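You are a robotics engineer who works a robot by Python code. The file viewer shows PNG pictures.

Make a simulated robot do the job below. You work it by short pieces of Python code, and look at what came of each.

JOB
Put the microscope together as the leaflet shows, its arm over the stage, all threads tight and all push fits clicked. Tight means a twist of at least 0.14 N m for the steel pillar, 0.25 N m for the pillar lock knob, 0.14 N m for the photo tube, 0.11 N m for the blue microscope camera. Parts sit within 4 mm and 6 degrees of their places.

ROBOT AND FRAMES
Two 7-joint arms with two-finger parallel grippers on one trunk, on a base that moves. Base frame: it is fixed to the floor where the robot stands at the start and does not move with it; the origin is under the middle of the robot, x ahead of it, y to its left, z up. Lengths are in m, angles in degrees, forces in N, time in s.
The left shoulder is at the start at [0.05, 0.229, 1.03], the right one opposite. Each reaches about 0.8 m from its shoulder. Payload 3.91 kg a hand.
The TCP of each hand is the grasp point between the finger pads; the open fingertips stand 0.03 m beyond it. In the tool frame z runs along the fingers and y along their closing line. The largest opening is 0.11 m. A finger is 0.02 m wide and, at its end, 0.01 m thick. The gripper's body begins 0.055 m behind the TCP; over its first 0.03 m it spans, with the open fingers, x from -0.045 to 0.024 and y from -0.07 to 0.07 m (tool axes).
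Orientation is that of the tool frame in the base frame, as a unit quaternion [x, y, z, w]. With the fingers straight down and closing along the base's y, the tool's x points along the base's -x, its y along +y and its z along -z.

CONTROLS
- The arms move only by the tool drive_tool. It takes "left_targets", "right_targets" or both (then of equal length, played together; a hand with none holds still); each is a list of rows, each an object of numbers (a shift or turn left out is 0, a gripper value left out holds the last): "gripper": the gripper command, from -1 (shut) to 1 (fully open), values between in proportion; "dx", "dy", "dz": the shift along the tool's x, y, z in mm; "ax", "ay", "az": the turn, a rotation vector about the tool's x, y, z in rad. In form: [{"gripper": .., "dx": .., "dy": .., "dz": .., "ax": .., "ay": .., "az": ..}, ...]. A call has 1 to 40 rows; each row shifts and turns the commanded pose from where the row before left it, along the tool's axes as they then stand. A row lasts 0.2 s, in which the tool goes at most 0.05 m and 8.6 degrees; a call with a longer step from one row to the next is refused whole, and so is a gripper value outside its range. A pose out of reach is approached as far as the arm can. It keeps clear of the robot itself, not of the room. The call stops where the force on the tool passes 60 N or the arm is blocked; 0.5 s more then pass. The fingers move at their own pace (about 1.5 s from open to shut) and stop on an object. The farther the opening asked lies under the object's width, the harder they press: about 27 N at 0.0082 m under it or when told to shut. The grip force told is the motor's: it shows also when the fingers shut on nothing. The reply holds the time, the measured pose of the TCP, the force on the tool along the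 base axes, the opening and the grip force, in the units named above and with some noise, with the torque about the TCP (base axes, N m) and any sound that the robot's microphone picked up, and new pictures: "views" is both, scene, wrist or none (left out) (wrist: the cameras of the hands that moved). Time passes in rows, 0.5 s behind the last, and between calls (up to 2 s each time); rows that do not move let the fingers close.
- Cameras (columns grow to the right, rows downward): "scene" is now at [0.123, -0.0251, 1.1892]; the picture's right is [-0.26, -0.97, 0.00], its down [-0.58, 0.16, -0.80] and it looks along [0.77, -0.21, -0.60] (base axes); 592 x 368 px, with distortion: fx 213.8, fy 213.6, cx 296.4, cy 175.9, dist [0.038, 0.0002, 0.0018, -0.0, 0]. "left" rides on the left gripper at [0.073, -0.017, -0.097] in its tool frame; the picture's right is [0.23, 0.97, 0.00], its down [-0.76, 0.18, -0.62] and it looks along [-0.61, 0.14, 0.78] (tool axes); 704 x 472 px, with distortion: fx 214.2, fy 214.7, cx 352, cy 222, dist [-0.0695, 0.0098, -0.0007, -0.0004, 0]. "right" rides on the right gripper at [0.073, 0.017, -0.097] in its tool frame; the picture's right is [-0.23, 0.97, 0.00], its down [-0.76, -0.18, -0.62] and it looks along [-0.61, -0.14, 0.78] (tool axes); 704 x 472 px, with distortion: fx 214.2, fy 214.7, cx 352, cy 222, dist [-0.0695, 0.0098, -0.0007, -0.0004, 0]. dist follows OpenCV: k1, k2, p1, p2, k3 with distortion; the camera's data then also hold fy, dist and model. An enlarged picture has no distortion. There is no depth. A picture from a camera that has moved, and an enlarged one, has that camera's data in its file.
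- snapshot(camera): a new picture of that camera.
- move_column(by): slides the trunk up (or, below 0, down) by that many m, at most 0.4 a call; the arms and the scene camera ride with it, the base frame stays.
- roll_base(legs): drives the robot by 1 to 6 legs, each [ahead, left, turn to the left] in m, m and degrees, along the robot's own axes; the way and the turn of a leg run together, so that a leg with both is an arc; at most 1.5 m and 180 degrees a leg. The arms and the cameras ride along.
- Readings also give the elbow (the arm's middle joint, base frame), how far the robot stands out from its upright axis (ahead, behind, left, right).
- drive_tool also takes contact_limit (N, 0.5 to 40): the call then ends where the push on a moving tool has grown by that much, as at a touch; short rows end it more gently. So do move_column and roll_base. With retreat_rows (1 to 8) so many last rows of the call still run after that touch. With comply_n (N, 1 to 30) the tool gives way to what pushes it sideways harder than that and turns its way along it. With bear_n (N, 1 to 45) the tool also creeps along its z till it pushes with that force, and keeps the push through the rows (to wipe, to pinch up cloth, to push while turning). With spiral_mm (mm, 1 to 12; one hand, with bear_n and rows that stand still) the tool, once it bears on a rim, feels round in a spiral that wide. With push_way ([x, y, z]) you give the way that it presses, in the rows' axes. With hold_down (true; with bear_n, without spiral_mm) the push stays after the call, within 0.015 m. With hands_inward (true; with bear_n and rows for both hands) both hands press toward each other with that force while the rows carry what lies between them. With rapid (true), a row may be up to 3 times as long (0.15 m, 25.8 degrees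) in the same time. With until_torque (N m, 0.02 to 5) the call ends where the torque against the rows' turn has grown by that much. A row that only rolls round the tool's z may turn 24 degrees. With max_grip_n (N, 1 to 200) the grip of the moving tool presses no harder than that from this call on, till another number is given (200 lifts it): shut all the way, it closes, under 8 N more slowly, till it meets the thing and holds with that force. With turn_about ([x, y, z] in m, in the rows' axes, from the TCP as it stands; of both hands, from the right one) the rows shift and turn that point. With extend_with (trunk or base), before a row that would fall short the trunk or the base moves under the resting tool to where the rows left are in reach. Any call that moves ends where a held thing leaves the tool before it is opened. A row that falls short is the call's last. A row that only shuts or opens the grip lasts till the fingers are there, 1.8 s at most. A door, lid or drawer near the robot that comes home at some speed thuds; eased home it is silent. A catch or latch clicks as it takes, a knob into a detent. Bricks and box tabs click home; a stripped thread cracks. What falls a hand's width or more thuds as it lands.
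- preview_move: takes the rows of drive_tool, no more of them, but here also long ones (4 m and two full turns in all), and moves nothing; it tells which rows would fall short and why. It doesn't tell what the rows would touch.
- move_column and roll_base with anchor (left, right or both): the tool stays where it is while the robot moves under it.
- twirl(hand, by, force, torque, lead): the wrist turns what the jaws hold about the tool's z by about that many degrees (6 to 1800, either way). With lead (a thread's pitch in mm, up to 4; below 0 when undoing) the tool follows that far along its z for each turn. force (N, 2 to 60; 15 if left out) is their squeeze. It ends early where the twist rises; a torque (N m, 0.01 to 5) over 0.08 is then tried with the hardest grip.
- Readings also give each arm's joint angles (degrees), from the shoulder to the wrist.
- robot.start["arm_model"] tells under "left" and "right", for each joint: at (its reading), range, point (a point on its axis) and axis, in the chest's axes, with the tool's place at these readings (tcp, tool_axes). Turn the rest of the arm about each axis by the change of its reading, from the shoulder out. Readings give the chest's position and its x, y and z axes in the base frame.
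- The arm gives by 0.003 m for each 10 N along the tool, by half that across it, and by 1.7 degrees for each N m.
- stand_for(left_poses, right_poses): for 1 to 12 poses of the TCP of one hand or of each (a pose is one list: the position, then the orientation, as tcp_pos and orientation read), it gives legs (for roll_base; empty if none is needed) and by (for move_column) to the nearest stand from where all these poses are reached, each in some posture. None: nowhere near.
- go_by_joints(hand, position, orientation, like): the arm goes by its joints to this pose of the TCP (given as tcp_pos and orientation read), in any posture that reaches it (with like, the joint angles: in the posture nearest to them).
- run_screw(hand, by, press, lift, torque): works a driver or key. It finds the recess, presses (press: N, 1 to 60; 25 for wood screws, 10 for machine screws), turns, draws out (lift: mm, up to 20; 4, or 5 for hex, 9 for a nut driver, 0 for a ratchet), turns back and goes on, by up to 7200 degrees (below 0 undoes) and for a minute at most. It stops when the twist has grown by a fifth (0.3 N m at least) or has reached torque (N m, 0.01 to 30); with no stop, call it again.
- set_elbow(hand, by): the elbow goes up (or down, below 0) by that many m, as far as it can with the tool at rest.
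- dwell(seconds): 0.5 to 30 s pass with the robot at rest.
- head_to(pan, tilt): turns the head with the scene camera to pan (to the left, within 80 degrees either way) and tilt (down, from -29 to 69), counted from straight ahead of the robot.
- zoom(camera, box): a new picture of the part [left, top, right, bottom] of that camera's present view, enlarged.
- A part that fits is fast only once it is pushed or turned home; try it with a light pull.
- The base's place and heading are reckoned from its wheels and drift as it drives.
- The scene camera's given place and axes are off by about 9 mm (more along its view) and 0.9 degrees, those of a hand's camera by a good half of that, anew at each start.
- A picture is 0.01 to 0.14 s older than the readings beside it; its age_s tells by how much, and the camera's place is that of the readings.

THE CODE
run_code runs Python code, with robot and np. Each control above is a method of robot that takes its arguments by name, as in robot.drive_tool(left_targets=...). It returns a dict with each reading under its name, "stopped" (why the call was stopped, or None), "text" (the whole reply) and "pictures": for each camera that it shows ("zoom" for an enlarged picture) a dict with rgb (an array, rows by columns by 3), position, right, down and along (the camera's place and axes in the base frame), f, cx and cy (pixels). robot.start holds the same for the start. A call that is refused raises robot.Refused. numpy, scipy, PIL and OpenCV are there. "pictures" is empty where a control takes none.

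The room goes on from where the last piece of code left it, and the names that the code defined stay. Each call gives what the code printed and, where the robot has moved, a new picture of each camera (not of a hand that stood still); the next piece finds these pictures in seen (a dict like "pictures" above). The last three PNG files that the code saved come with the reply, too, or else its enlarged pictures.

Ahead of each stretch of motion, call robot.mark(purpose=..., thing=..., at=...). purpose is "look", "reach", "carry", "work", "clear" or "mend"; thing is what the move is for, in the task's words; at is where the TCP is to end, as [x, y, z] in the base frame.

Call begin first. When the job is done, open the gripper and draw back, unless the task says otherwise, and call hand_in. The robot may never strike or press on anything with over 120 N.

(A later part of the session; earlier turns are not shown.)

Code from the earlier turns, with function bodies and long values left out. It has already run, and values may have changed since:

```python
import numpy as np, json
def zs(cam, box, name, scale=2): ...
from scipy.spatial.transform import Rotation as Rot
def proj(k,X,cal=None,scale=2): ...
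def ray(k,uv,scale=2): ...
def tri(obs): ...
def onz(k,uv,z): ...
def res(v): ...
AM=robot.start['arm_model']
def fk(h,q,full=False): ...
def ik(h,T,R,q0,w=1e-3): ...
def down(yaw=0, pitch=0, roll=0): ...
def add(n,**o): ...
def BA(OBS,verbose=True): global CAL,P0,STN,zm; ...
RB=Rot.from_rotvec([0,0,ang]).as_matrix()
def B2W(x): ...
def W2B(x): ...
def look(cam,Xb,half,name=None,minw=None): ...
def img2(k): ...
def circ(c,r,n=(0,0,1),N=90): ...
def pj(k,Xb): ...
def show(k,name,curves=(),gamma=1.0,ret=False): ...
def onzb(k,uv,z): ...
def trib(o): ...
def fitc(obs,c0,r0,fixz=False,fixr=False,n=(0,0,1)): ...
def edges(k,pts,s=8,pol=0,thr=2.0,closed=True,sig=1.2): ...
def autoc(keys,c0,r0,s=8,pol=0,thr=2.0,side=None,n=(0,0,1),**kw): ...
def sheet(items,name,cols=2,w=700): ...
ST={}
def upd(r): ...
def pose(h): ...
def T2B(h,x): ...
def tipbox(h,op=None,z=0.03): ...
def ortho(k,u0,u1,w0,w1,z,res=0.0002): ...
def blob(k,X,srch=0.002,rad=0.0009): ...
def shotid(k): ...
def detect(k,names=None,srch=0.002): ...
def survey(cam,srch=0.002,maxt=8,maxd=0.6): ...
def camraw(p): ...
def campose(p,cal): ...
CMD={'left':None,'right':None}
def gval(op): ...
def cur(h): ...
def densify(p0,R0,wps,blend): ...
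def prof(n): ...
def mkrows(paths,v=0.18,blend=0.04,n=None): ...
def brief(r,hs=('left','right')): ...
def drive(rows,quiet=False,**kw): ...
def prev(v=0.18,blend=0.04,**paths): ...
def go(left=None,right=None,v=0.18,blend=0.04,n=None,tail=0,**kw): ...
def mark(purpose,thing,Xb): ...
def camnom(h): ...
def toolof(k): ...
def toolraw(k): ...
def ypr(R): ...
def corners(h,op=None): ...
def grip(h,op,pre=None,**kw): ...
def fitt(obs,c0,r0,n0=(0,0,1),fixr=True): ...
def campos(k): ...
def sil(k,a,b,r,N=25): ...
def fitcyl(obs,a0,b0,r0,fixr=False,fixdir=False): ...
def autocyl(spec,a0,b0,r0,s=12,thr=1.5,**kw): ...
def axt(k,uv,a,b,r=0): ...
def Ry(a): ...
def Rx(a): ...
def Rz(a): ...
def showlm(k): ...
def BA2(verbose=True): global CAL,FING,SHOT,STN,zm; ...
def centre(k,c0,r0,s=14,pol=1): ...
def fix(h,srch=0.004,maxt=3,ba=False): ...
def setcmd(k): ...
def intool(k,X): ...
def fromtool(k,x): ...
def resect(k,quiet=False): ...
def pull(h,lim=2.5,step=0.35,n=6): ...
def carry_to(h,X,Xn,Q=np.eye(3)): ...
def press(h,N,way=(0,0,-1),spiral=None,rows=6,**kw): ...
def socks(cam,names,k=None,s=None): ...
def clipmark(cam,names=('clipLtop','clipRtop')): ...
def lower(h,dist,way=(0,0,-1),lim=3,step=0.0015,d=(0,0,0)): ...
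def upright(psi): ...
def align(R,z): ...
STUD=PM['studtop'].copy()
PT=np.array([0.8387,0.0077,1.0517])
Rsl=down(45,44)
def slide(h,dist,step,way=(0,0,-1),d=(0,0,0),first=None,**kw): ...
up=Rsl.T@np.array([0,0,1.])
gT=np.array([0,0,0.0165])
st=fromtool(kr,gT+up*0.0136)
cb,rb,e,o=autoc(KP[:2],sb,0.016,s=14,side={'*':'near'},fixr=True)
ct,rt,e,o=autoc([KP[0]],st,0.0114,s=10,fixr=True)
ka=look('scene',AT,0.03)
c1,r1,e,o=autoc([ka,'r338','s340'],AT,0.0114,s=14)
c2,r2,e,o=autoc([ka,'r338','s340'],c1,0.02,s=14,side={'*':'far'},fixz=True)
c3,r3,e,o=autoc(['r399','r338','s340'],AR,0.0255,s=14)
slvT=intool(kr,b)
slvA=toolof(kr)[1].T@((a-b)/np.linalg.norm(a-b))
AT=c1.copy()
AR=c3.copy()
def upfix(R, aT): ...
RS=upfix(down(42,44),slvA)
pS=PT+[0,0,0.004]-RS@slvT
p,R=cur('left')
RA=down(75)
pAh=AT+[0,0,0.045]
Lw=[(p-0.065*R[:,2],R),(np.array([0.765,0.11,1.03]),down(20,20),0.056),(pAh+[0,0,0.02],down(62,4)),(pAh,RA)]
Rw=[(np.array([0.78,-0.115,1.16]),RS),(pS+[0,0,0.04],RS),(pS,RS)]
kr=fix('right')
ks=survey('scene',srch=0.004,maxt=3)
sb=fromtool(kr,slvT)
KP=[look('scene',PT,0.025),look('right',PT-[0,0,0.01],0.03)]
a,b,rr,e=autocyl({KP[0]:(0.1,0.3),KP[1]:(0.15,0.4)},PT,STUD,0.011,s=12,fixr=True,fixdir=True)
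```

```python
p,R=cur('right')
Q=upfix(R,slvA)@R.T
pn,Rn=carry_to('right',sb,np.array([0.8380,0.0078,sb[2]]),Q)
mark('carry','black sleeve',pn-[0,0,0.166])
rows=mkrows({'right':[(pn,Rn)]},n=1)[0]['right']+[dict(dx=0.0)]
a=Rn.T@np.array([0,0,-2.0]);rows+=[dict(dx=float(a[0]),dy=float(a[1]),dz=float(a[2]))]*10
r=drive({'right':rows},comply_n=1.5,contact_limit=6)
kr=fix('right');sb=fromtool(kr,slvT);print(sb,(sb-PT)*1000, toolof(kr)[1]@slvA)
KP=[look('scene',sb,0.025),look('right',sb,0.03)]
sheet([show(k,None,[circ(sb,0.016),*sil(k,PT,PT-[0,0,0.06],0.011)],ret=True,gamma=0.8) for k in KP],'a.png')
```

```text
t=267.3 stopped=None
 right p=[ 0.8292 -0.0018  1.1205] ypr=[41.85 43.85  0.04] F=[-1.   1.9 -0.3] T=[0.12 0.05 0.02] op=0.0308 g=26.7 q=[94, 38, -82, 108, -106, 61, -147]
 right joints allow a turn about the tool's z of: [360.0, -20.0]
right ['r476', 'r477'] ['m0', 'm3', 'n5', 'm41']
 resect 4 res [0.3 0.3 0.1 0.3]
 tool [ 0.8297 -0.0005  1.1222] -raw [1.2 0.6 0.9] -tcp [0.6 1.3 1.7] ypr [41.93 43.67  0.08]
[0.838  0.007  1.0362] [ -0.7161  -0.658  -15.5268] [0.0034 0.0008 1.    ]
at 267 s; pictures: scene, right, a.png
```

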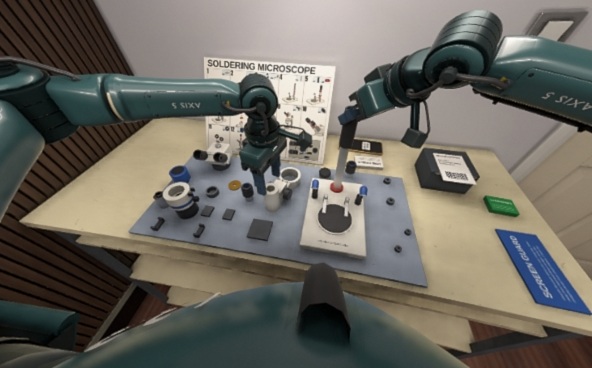

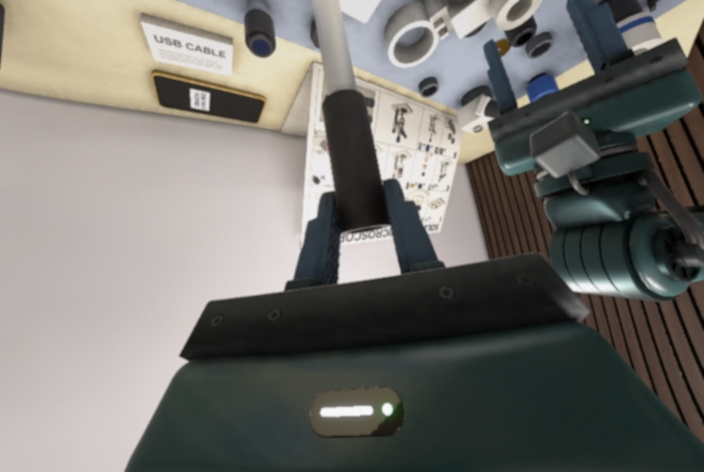

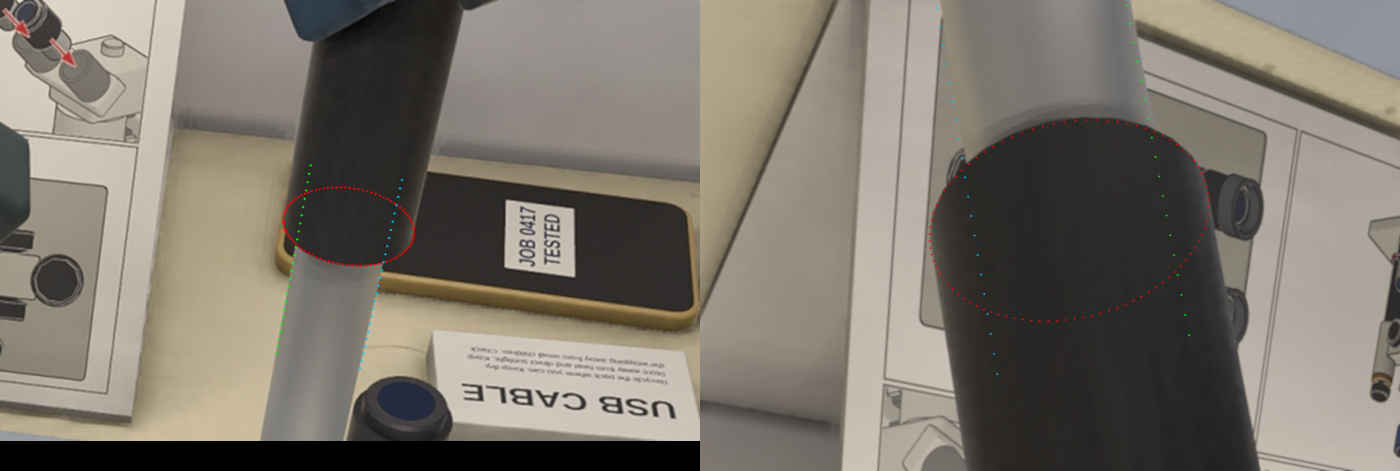

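```python
r=slide('right',0.152,0.0045,d=(-0.0003,0.0006,0),comply_n=1.5,contact_limit=5)
kr=fix('right');sb=fromtool(kr,slvT);print(sb, toolof(kr)[1]@slvA)
KP=[look('scene',sb+[0,0,0.01],0.025),look('right',sb,0.03)]
sheet([show(k,None,[circ(sb,0.016),circ([0.8379,0.0082,0.888],0.019)],ret=True,gamma=0.8) for k in KP],'a.png')
```

```text
t=274.8 stopped=stopped in row 34 (right hand): the force on the tool changed by as much as was asked; the commanded pose now lies on the row's line, as far along as the tool got
 right p=[ 0.8294 -0.0017  0.9733] ypr=[42.23 44.12 -0.18] F=[0.6 1.5 1.5] T=[0.03 0.02 0.01] op=0.0308 g=26.4 q=[78, 39, -89, 108, -127, 48, -142]
 right joints allow a turn about the tool's z of: [360.0, -100.0] | stopped in row 34 (right hand): the force on the tool changed by as much as was asked; the commanded pose now lies on the row's line, as far along as the tool got
  moved mm [   0.3    0.1 -147.2]
right ['r480', 'r481', 'r482'] []
 NO LANDMARKS
 tool [ 0.8286 -0.0025  0.972 ] -raw [0. 0. 0.] -tcp [-0.9 -0.7 -1.3] ypr [42.15 44.    0.  ]
[0.8372 0.0054 0.886 ] [-0.0015 -0.0024  1.    ]
at 275 s; pictures: scene, right, a.png
```

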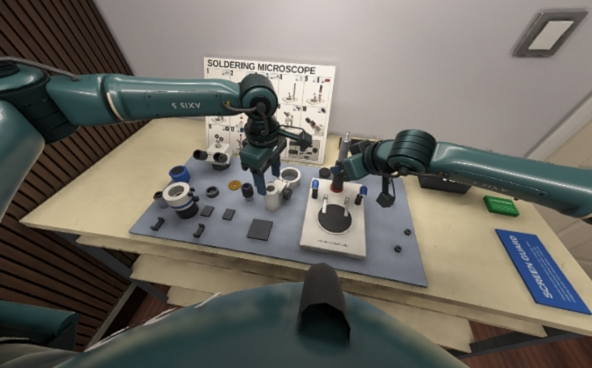

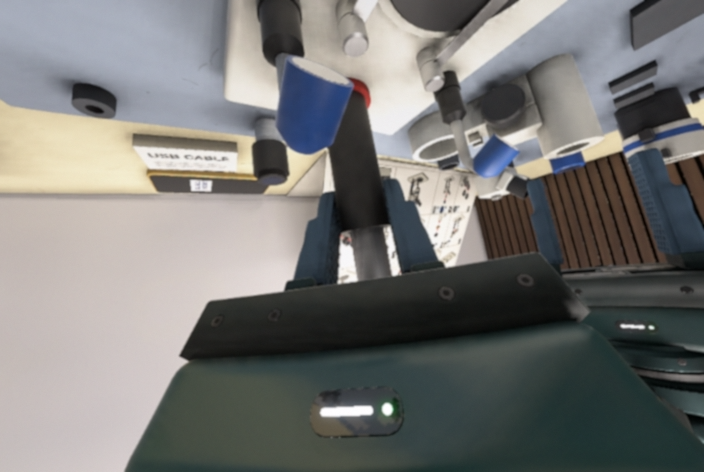

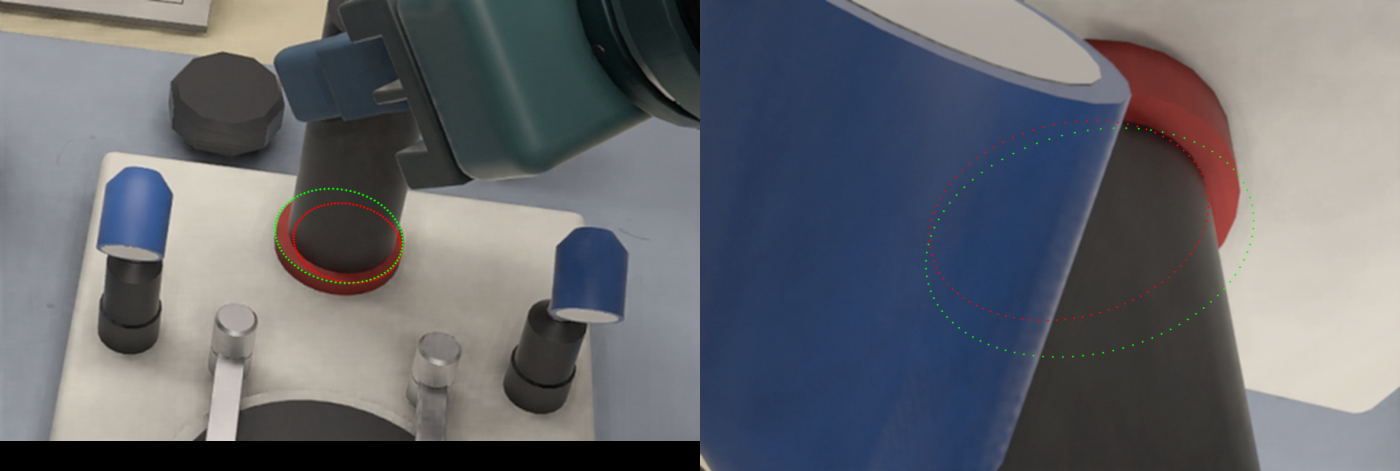

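```python
kl=fix('left')
k=look('left',AT,0.025);c1,r1,e,o=autoc([k,'r338','s340'],AT,0.0113,s=12);print('tube',c1,r1,e)
k2=look('left',AR,0.04);c3,r3,e,o=autoc([k2,'r399','r338','s340'],AR,0.026,s=14);print('ring',c3,r3,e,np.degrees(np.arctan2(*(c3-c1)[1::-1])))
KA={'block':look('left',np.array([0.81,0.16,0.90]),0.03),'e1':look('left',np.array([0.768,0.247,0.9]),0.03),'wash':look('left',np.array([0.81,0.309,0.866]),0.025),'leaf':look('left',np.array([0.96,0.05,0.93]),0.08)};print(KA)
AT=c1;AR=c3
CMD['right']=None;p,R=cur('right')
mark('clear','black sleeve',[0.72,-0.20,1.03])
r=grip('right',0.047)
pA=np.array([AT[0],AT[1],0.9445])
Rw=[(p-0.06*R[:,2]+[0,0,0.012],R),(np.array([0.72,-0.20,1.03]),down(48,45))]
mark('reach','arm',pA)
r=go(left=[(pA,RA)],right=Rw)
kl=fix('left');print(intool(kl,AT))
k=look('left',AT,0.035,'a.png');show(KA['block'],'b.png')
```

```text
left ['l485', 'l486', 'l487'] ['m24', 'm23', 'm30', 'm31', 'n2']
 resect 5 res [0.2 0.1 0.3 0.2 0.2]
 tool [0.7536 0.1768 0.9833] -raw [-1.1 -0.2 -0.1] -tcp [ 0.2 -0.1  0.1] ypr [74.78 -0.1   0.1 ]
tube [0.7552 0.1759 0.9376] 0.011064132268643754 0.13306132159011594
ring [0.8565 0.1487 0.8924] 0.02599659218418679 0.10418866223845505 -15.040012735710919
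{'block': 'l490', 'e1': 'l491', 'wash': 'l492', 'leaf': 'l493'}
t=275.3 stopped=None
 right p=[ 0.8294 -0.002   0.9731] ypr=[42.23 44.12 -0.18] F=[0.5 0.2 0.1] T=[-0.01 -0.   -0.01] op=0.0468 g=0.0 q=[78, 39, -89, 108, -127, 48, -142]
 left_mean force: [0.24, -0.12, -0.05] | right_mean force: [-0.05, -0.01, 0.17] | right joints allow a turn about the tool's z of: [360.0, -100.0]
t=277.4 stopped=None
 left p=[0.7573 0.1778 0.948 ] ypr=[74.79  0.06  0.1 ] F=[-0.7 -0.2  0.1] T=[-0.   -0.02  0.  ] op=0.0565 g=0.0 q=[89, 36, -98, 102, -93, 82, -40]
 right p=[ 0.7354 -0.166   1.0297] ypr=[46.98 44.9  -0.03] F=[ 0.1  0.4 -0.6] T=[ 0.    0.02 -0.03] op=0.0468 g=0.0 q=[87, 79, -93, 130, -99, 42, -173]
 right hand out of reach, approached as far as the arm can: row 8 (row 8: joint 7 at its end (1 is at the shoulder); short by 0.006 m and 0.0 degrees) | left joints allow a turn about the tool's z of: [130.0, -210.0] | right joints allow a turn about the tool's z of: [340.0, 0.0]
  err left [2.1 1.9 3.5] [ 0.08  0.08 -0.21] rows 10
  err right [15.4 34.  -0.3] [-0.09  0.05 -1.04] rows 10
left ['l494', 'l495', 'l496'] ['m23', 'm30', 'm31', 'n2']
 resect 4 res [0.4 0.8 0.6 0.5]
 tool [0.756  0.1772 0.9479] -raw [-2.4  0.2 -0.9] -tcp [-1.3 -0.6 -0.1] ypr [74.8  -0.11  0.06]
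[0.0015 0.0004 0.0104]
at 277 s; pictures: scene, right, left, a.png, b.png
```

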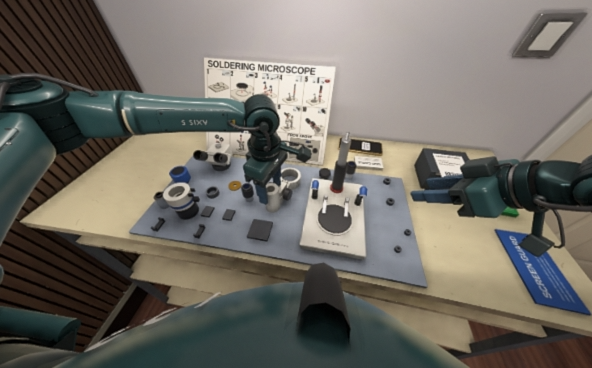

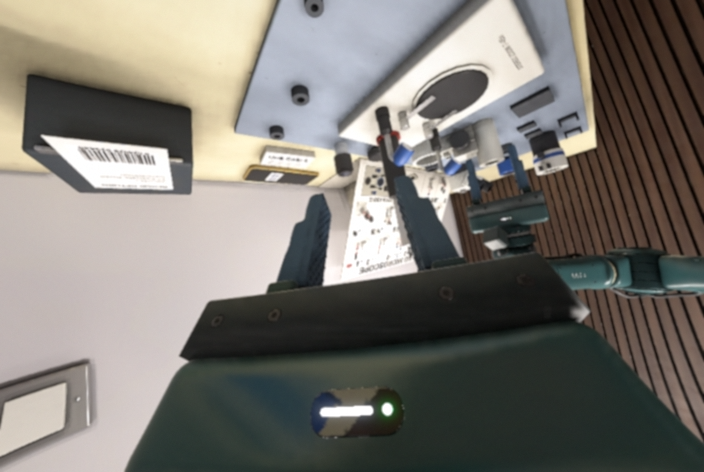

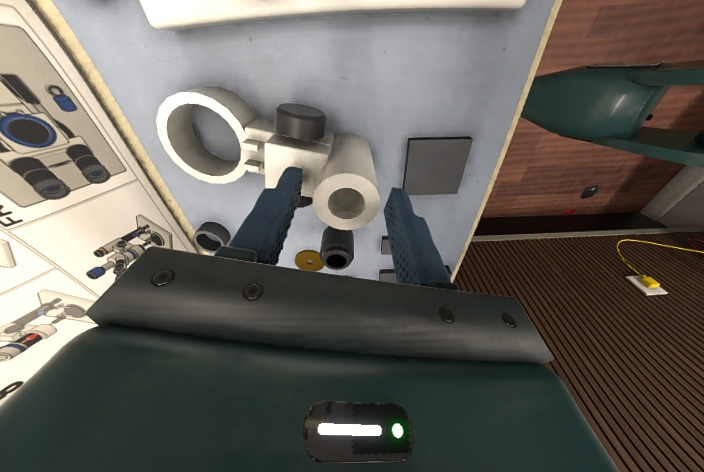

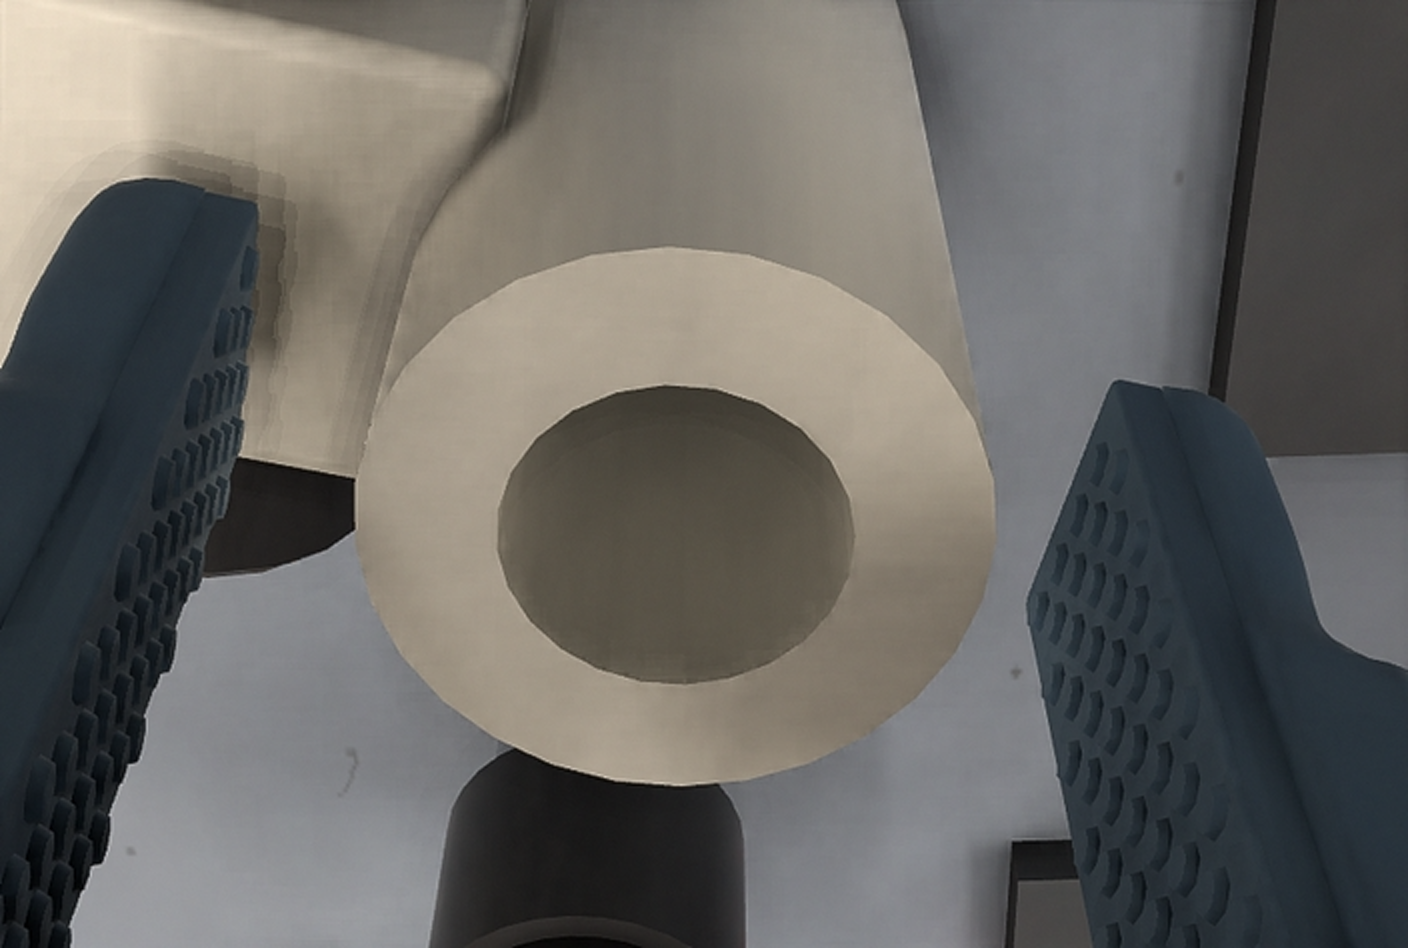

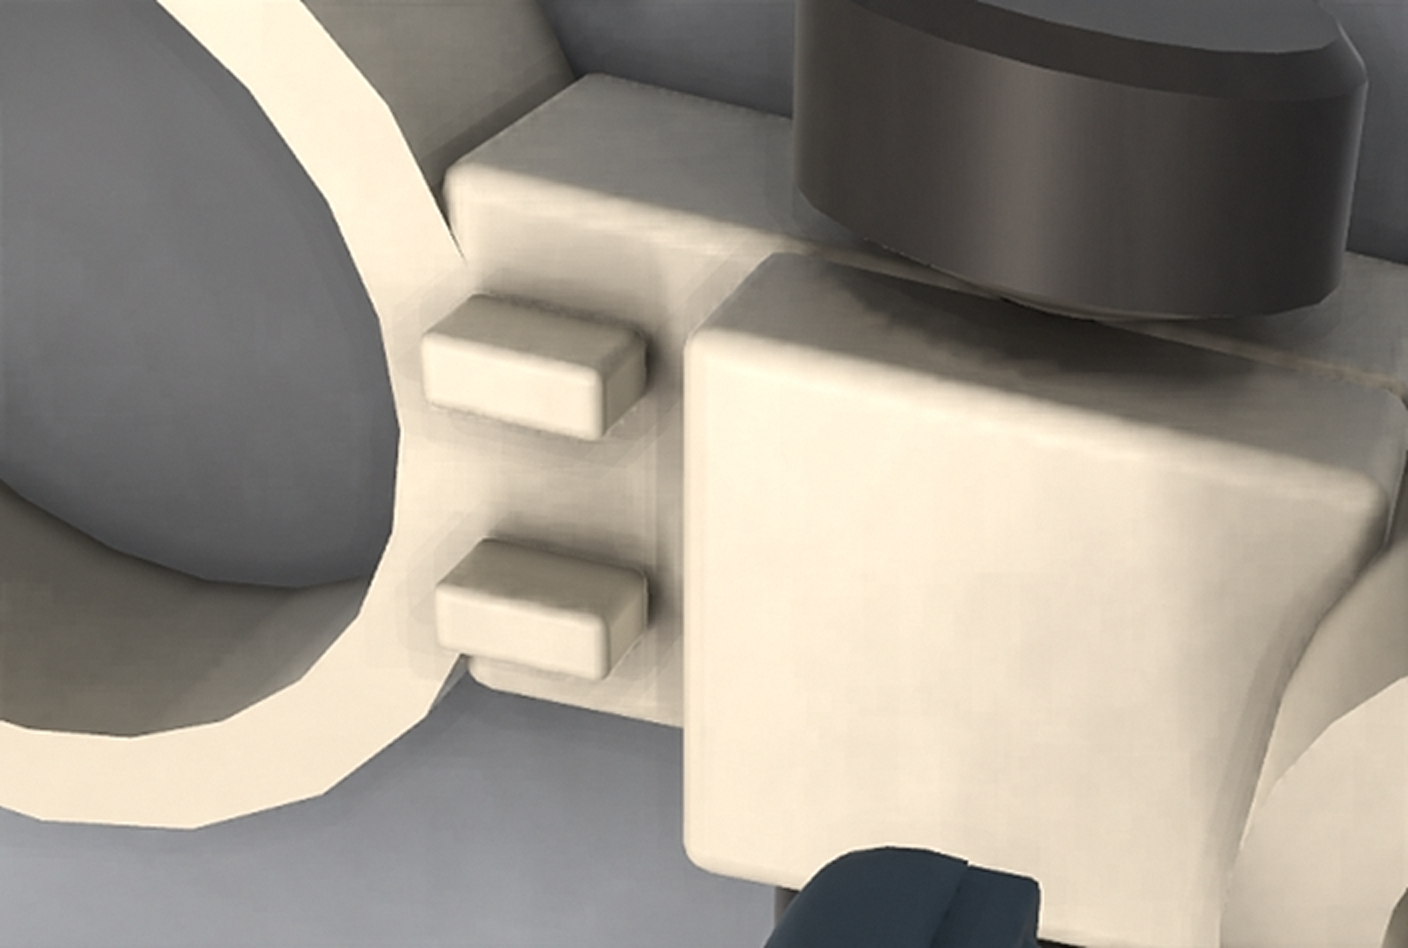

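```python
p,R=cur('left')
r=grip('left',0.0,pre=(np.array([AT[0],AT[1],0.9440]),RA),max_grip_n=200)
kl=fix('left')
k=look('left',AT,0.025);c1,r1,e,o=autoc([k],AT,0.0111,s=12,fixz=True);print('tube',c1,r1,e)
k2=look('left',AR,0.04);c3,r3,e,o=autoc([k2],AR,0.026,s=14,fixz=True);print('ring',c3,r3,e,np.degrees(np.arctan2(*(c3-c1)[1::-1])))
atT=intool(kl,c1);arT=intool(kl,c3);upT=toolof(kl)[1].T@np.array([0,0,1.]);print(atT,arT,upT)
az=np.degrees(np.arctan2(*(c3-c1)[1::-1]));R0=toolof(kl)[1]
def Rarm(dz): return Rz(dz)@R0
dzf=-180.05-az;Rf=Rarm(dzf)
pf=np.array([0.8383,0.0078,PT[2]+0.004+0.0753])-Rf@atT;print(pf,ypr(Rf))
Lw=[(np.array([0.755,0.18,1.03]),Rarm(-7)),(np.array([0.76,0.17,1.13]),Rarm(-75)),(np.array([0.805,0.07,1.175]),Rarm(-140)),(pf+[0,0,0.04],Rf),(pf,Rf)]
prev(left=Lw)
```

```text
t=278.2 stopped=None
 left p=[0.7541 0.1751 0.9447] ypr=[75.36 -0.    0.  ] F=[-0.7  0.4 -0.1] T=[-0.07 -0.21  0.01] op=0.0397 g=27.0 q=[88, 36, -98, 102, -93, 82, -39]
 left joints allow a turn about the tool's z of: [130.0, -210.0]
left ['l498', 'l499', 'l500'] ['m3', 'm23', 'm30', 'm31', 'n2']
 resect 5 res [1.  0.6 0.4 0.2 0.7]
 tool [0.7543 0.1752 0.9449] -raw [-0.9  0.5 -0.3] -tcp [0.1 0.1 0.2] ypr [75.2  -0.08 -0.1 ]
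tube [0.7546 0.1759 0.9376] 0.011063847725087434 0.04413719180672766
ring [0.856  0.1488 0.8924] 0.026067581816934603 0.05994152950451673 -14.978058011382975
[-0.0008 -0.0001  0.0073] [-0.0005 -0.105   0.0527] [ 0.0013 -0.0017 -1.    ]
[0.8384 0.0086 1.1383] [-89.87  -0.08  -0.1 ]
30 left hand would fall short: row 23, 24, 25, 26, 27, 28 (row 23: joint 6, 7 at its end (1 is at the shoulder); short by 0.006 m and 4.0 degrees; another posture of the arm reaches the last pose; with extend_with the robot looks for a place from which the rows are in reach)
at 278 s; pictures: scene, left, 879_zoom.png, 881_zoom.png, 883_zoom.png
```

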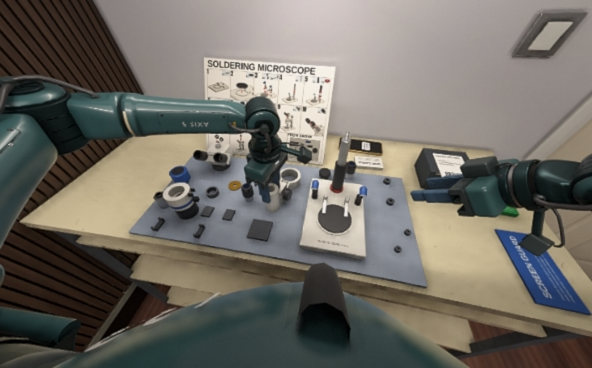

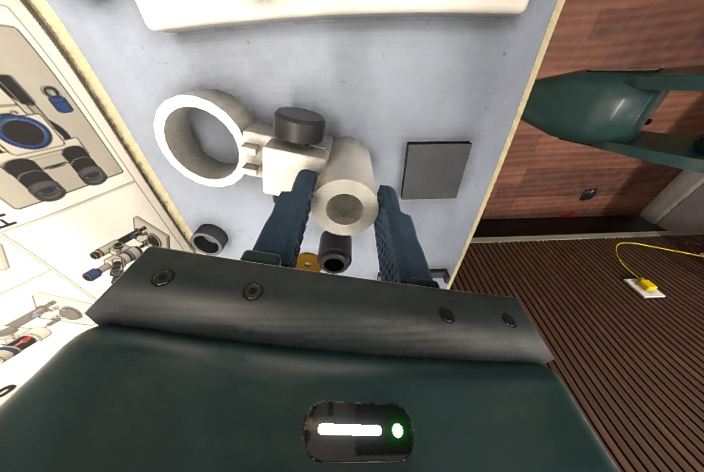

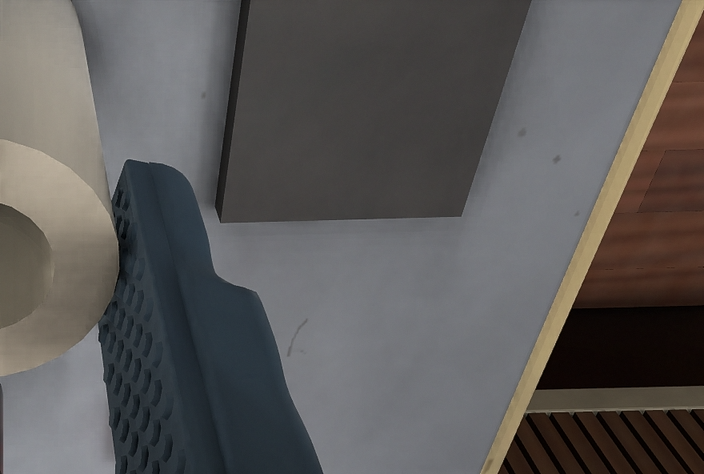

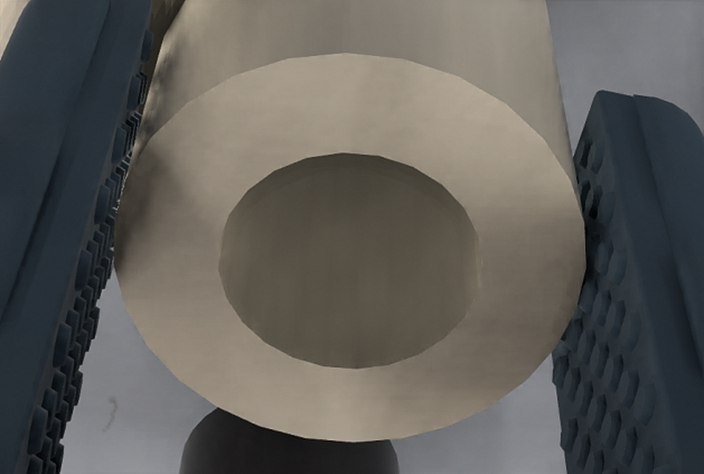

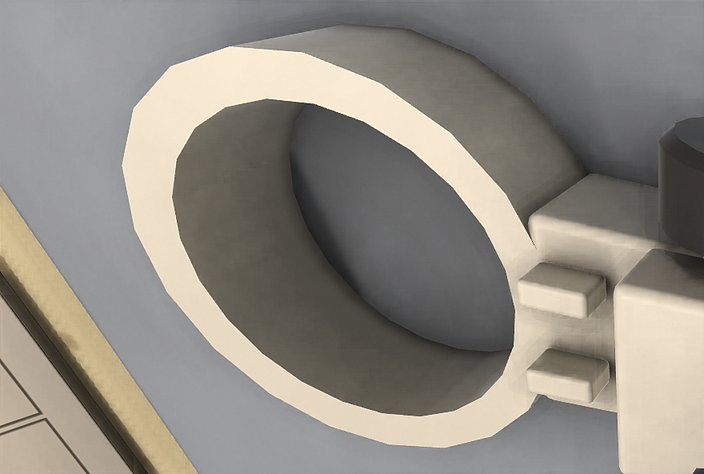

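```python
print(AM['left']['range'],ST['left_elbow'] if 'left_elbow' in ST else [k for k in ST])
for dzc in (0.05,0.09):
    o=np.array([0,0,dzc])
    Lw=[(np.array([0.757,0.175,1.10])-o,Rarm(-40)),(np.array([0.77,0.15,1.15])-o,Rarm(-95)),(np.array([0.805,0.07,1.175])-o,Rarm(-140)),(pf+[0,0,0.04]-o,Rf),(pf-o,Rf),(pf-o-[0,0,0.078],Rf)]
    prev(left=Lw)
```

```text
[[-66.0, 170.0], [-23.0, 147.0], [-147.0, 147.0], [2.0, 144.0], [-164.0, 164.0], [-115.0, 115.0], [-172.0, 172.0]] [0.7086, 0.2668, 1.1787]
30 left hand would fall short: row 21, 22, 23, 24, 25, 26 (row 21: joint 7 at its end (1 is at the shoulder); short by 0.007 m and 3.0 degrees; another posture of the arm reaches the last pose; with extend_with the robot looks for a place from which the rows are in reach)
30 left hand would fall short: row 21, 22, 23, 24, 25, 26 (row 21: joint 7 at its end (1 is at the shoulder); short by 0.005 m and 2.0 degrees; another posture of the arm reaches the last pose; with extend_with the robot looks for a place from which the rows are in reach)
at 278 s; pictures: scene
```

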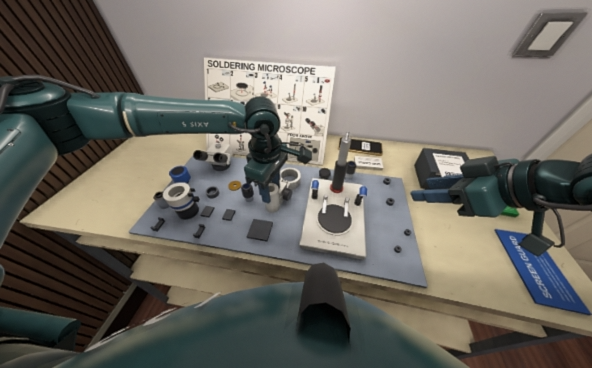

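```python
for dzc in (0.0,0.08):
    o=np.array([0,0,dzc])
    Lw=[(np.array([0.755,0.176,1.03])-o,Rarm(8 if dzc==0 else 2)),(np.array([0.765,0.165,1.12])-o,Rarm(85)),(np.array([0.805,0.07,1.175])-o,Rarm(165)),(pf+[0,0,0.04]-o,Rf),(pf-o,Rf),(pf-o-[0,0,0.078],Rf)]
    prev(left=Lw)
def chest(p,R,dz=0):
    C=np.array(ST['chest axes']).T;return C.T@(B2W(p)-np.array(ST['chest position'])-[0,0,dz]),C.T@RB@R
def ikb(h,p,R,dz=0,q0=None):
    T,Q=chest(p,R,dz);q,e1,e2=ik(h,T,Q,np.array(ST[h+'_joint angles'] if q0 is None else q0,float));return np.round(q).astype(int),round(e1*1000,1),round(e2,1)
q0=np.array(ST['left_joint angles'],float);q0[6]=150
for dz in (0,0.08): print(ikb('left',pf+[0,0,0.04],Rf,dz,q0))
```

```text
36 every row is in reach
35 every row is in reach
(array([108,  -5, -85,  45, -79, 105, 142]), np.float64(0.0), np.float64(0.0))
(array([101,  -1, -89,  55, -82,  97, 147]), np.float64(0.0), np.float64(0.0))
at 278 s; pictures: scene
```

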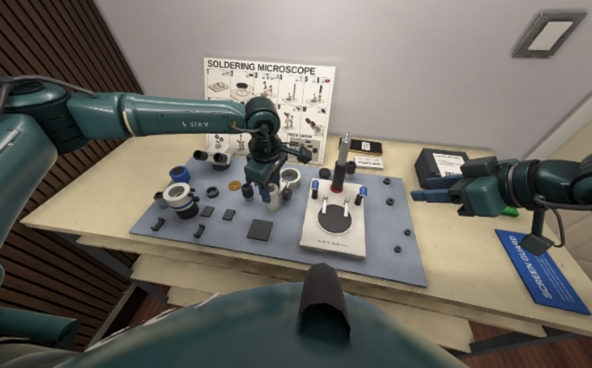

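```python
ph=pf+[0,0,0.024]
Lw=[(np.array([0.755,0.176,1.03]),Rarm(8)),(np.array([0.765,0.165,1.12]),Rarm(85)),(np.array([0.805,0.07,1.172]),Rarm(165)),(ph+[0,0,0.008],Rarm(192)),(ph,Rf)]
mark('carry','arm',pf-[0,0,0.078])
r=go(left=Lw,v=0.2)
kl=fix('left');kr=fix('right');ks=survey('scene',srch=0.004,maxt=3);resect(ks[0])
t=fromtool(kl,atT);rc=fromtool(kl,arT);bt=fromtool(kl,atT-upT*0.0753);print(t,rc,bt)
KP=[look('scene',bt,0.04),look('left',bt,0.04),look('left',rc,0.04),look('scene',rc,0.04),look('left',t,0.025),look('right',bt,0.04)]
sheet([show(k,None,[circ(t,0.02),circ(rc,0.026),circ(bt,0.02),circ(PT-[0,0,0.0015],0.011),circ(PT+[0,0,0.02],0.003)],ret=True) for k in KP],'a.png')
```

```text
t=284.8 stopped=None
 left p=[0.8387 0.0079 1.1625] ypr=[-89.85  -0.39  -0.13] F=[ 0.1 -0.4 -3.6] T=[ 0.   -0.16  0.02] op=0.0397 g=27.1 q=[113, -5, -100, 47, -65, 97, 141]
 left joints allow a turn about the tool's z of: [310.0, -30.0]
  err left [ 0.3 -0.6  0.2] [0.32 0.04 0.01] rows 30
left ['l503', 'l504', 'l505'] ['n3', 'm23', 'n0', 'm41', 'm28']
 resect 5 res [0.2 0.2 0.4 0.2 0.3]
 tool [0.8392 0.0078 1.1614] -raw [-1.5 -0.8 -0.1] -tcp [ 0.5 -0.1 -1.1] ypr [-89.79  -0.44  -0.13]
right ['r506', 'r507', 'r508'] ['m30', 'n1', 'n2', 'm1', 'n7b', 'm40']
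 resect 6 res [0.2 1.2 0.8 0.2 3.2 1.2]
 tool [ 0.7359 -0.1648  1.0299] -raw [ 1.7 -0.4  0.3] -tcp [0.1 1.  0.2] ypr [46.87 44.64  0.02]
scene ['s509', 's510'] ['m23', 'm24', 'm30', 'm31', 'n2', 'm28', 'm32', 'n7b']
 resect 8 res [0.2 0.2 0.2 0.2 0.1 0.5 0.3 1.2]
[0.8391 0.0071 1.1541] [0.7341 0.0073 1.109 ] [0.8391 0.0075 1.0788]
at 285 s; pictures: scene, left, a.png
```

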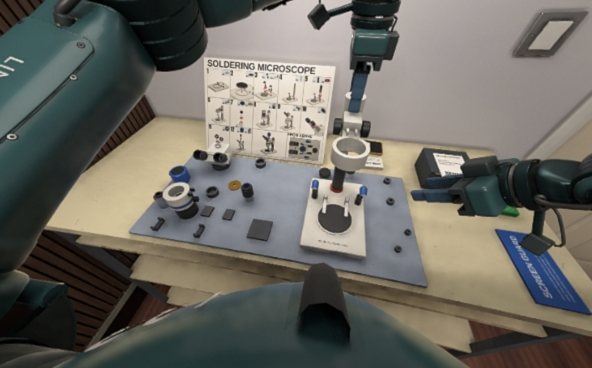

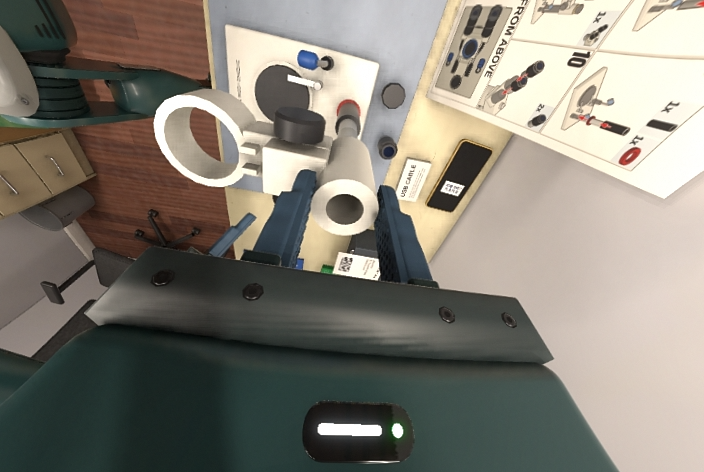

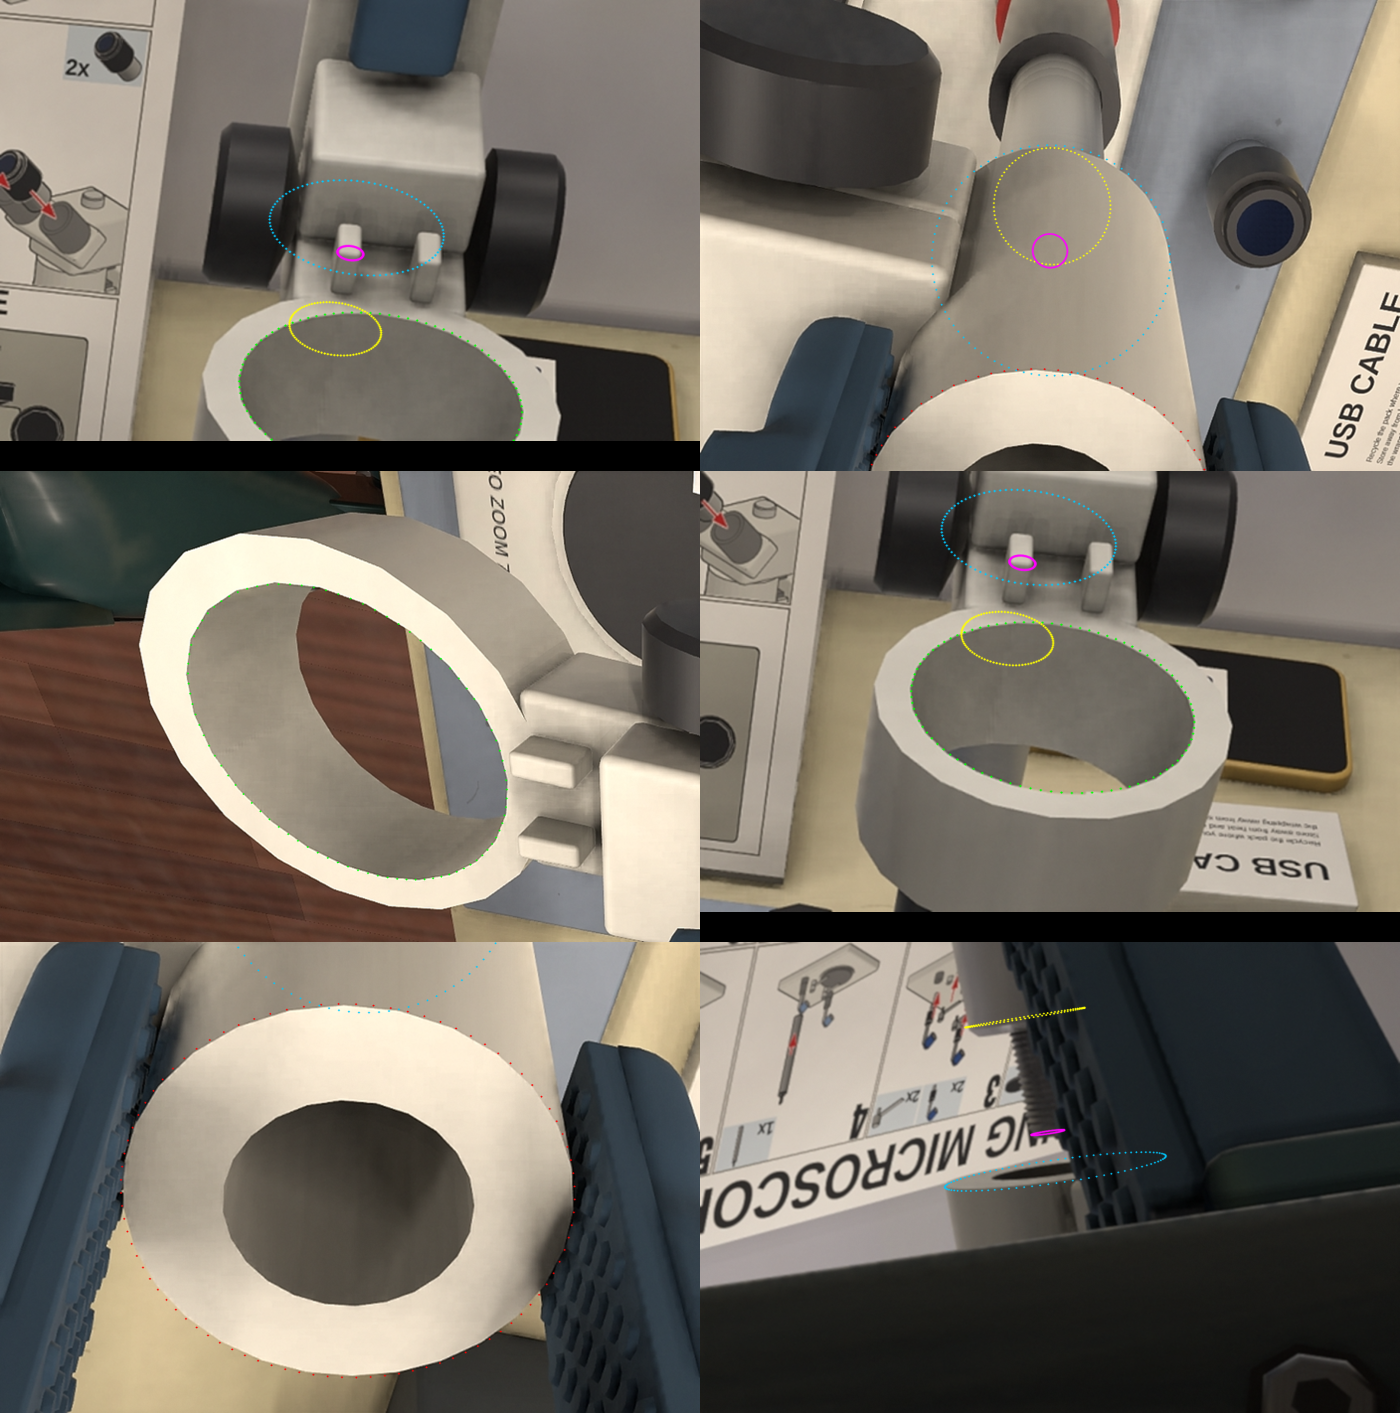

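```python
r=slide('left',0.104,0.004,d=(-0.0007,0.0003,0),comply_n=1.5,contact_limit=6)
kl=fix('left');t=fromtool(kl,atT);rc=fromtool(kl,arT);bt=fromtool(kl,atT-upT*0.0753);print(t,rc,bt)
KP=[look('left',bt,0.04),look('scene',rc,0.06),look('left',t,0.025),look('right',bt,0.04)]
sheet([show(k,None,[circ(t,0.02),circ(rc,0.026),circ(bt,0.02),circ(PT+[0,0,0.02],0.003)],ret=True) for k in KP],'a.png')
```

```text
t=290.2 stopped=None
 left p=[0.8377 0.009  1.0608] ypr=[-89.85  -0.27   0.21] F=[-0.2  0.7  1.3] T=[ 0.01 -0.09 -0.03] op=0.0397 g=27.2 q=[105, -2, -105, 58, -69, 86, 146]
 left joints allow a turn about the tool's z of: [320.0, -30.0]
  moved mm [  -1.     1.1 -101.7]
left ['l517', 'l518', 'l519'] ['m28', 'm40', 'n3', 'n0', 'm41']
 resect 5 res [0.2 0.1 0.3 0.4 0.4]
 tool [0.8377 0.0087 1.0606] -raw [-0.6 -1.4 -0.5] -tcp [ 0.  -0.3 -0.2] ypr [-89.85  -0.42   0.15]
[0.8376 0.008  1.0533] [0.7329 0.0083 1.0077] [0.838  0.0085 0.978 ]
at 290 s; pictures: scene, left, a.png
```

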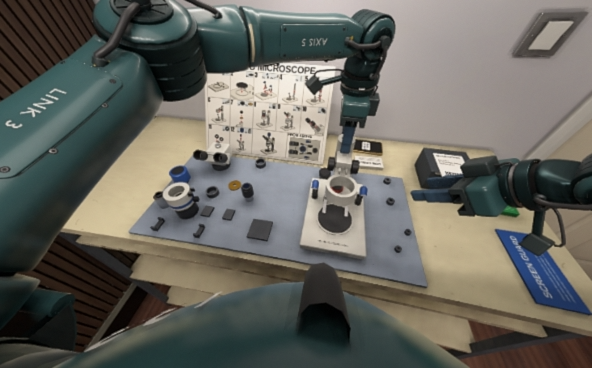

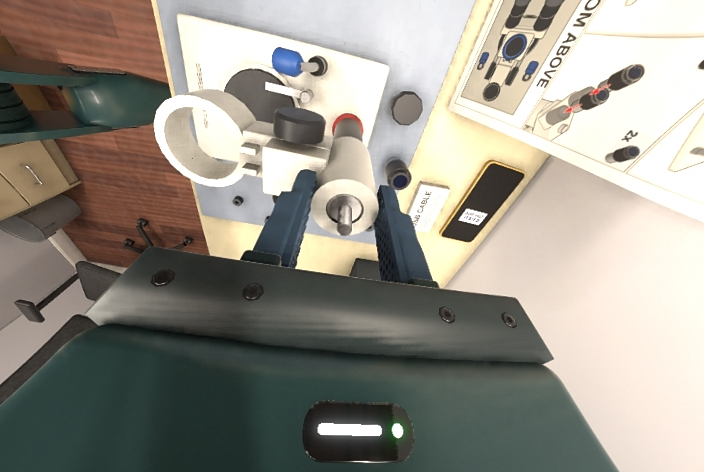

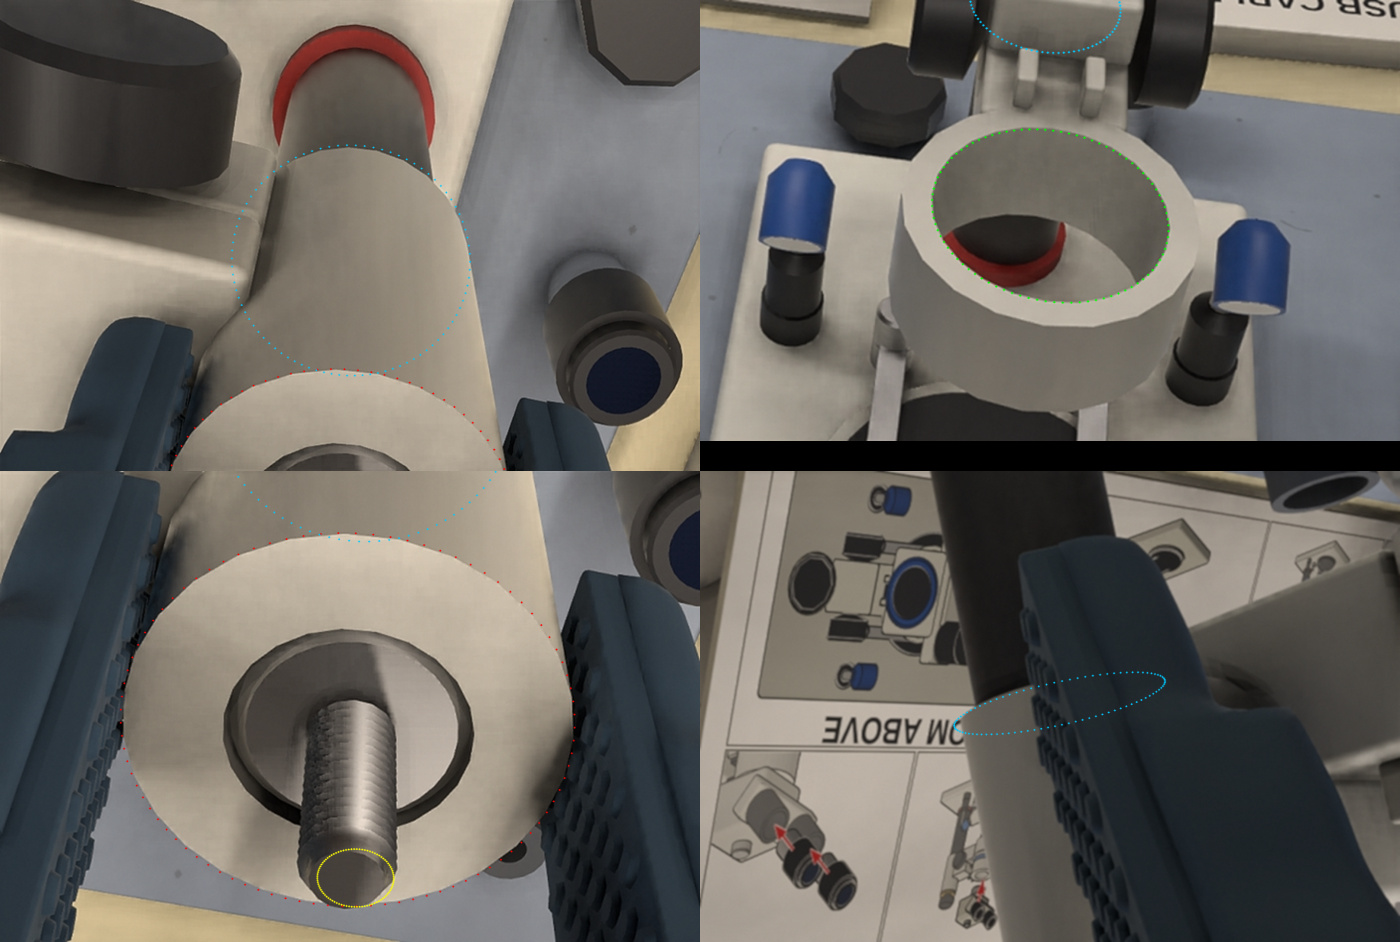

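```python
ARM_T=t.copy();ARM_R=rc.copy()
KG={'knob':look('left',np.array([0.8975,0.047,0.875]),0.025),'e2':look('left',np.array([0.910,-0.029,0.9]),0.03),'leaf':look('left',np.array([0.96,0.04,0.90]),0.06),'stud':look('left',PT+[0,0,0.01],0.015)}
KG['shead']=look('scene',np.array([0.85,0.385,0.93]),0.07)
print(KG)
show('l334','a.png');show('r339','b.png');show(KG['shead'],'c.png')
```

```text
{'knob': 'l524', 'e2': 'l525', 'leaf': 'l526', 'stud': 'l527', 'shead': 's528'}
at 290 s; pictures: a.png, b.png, c.png
```

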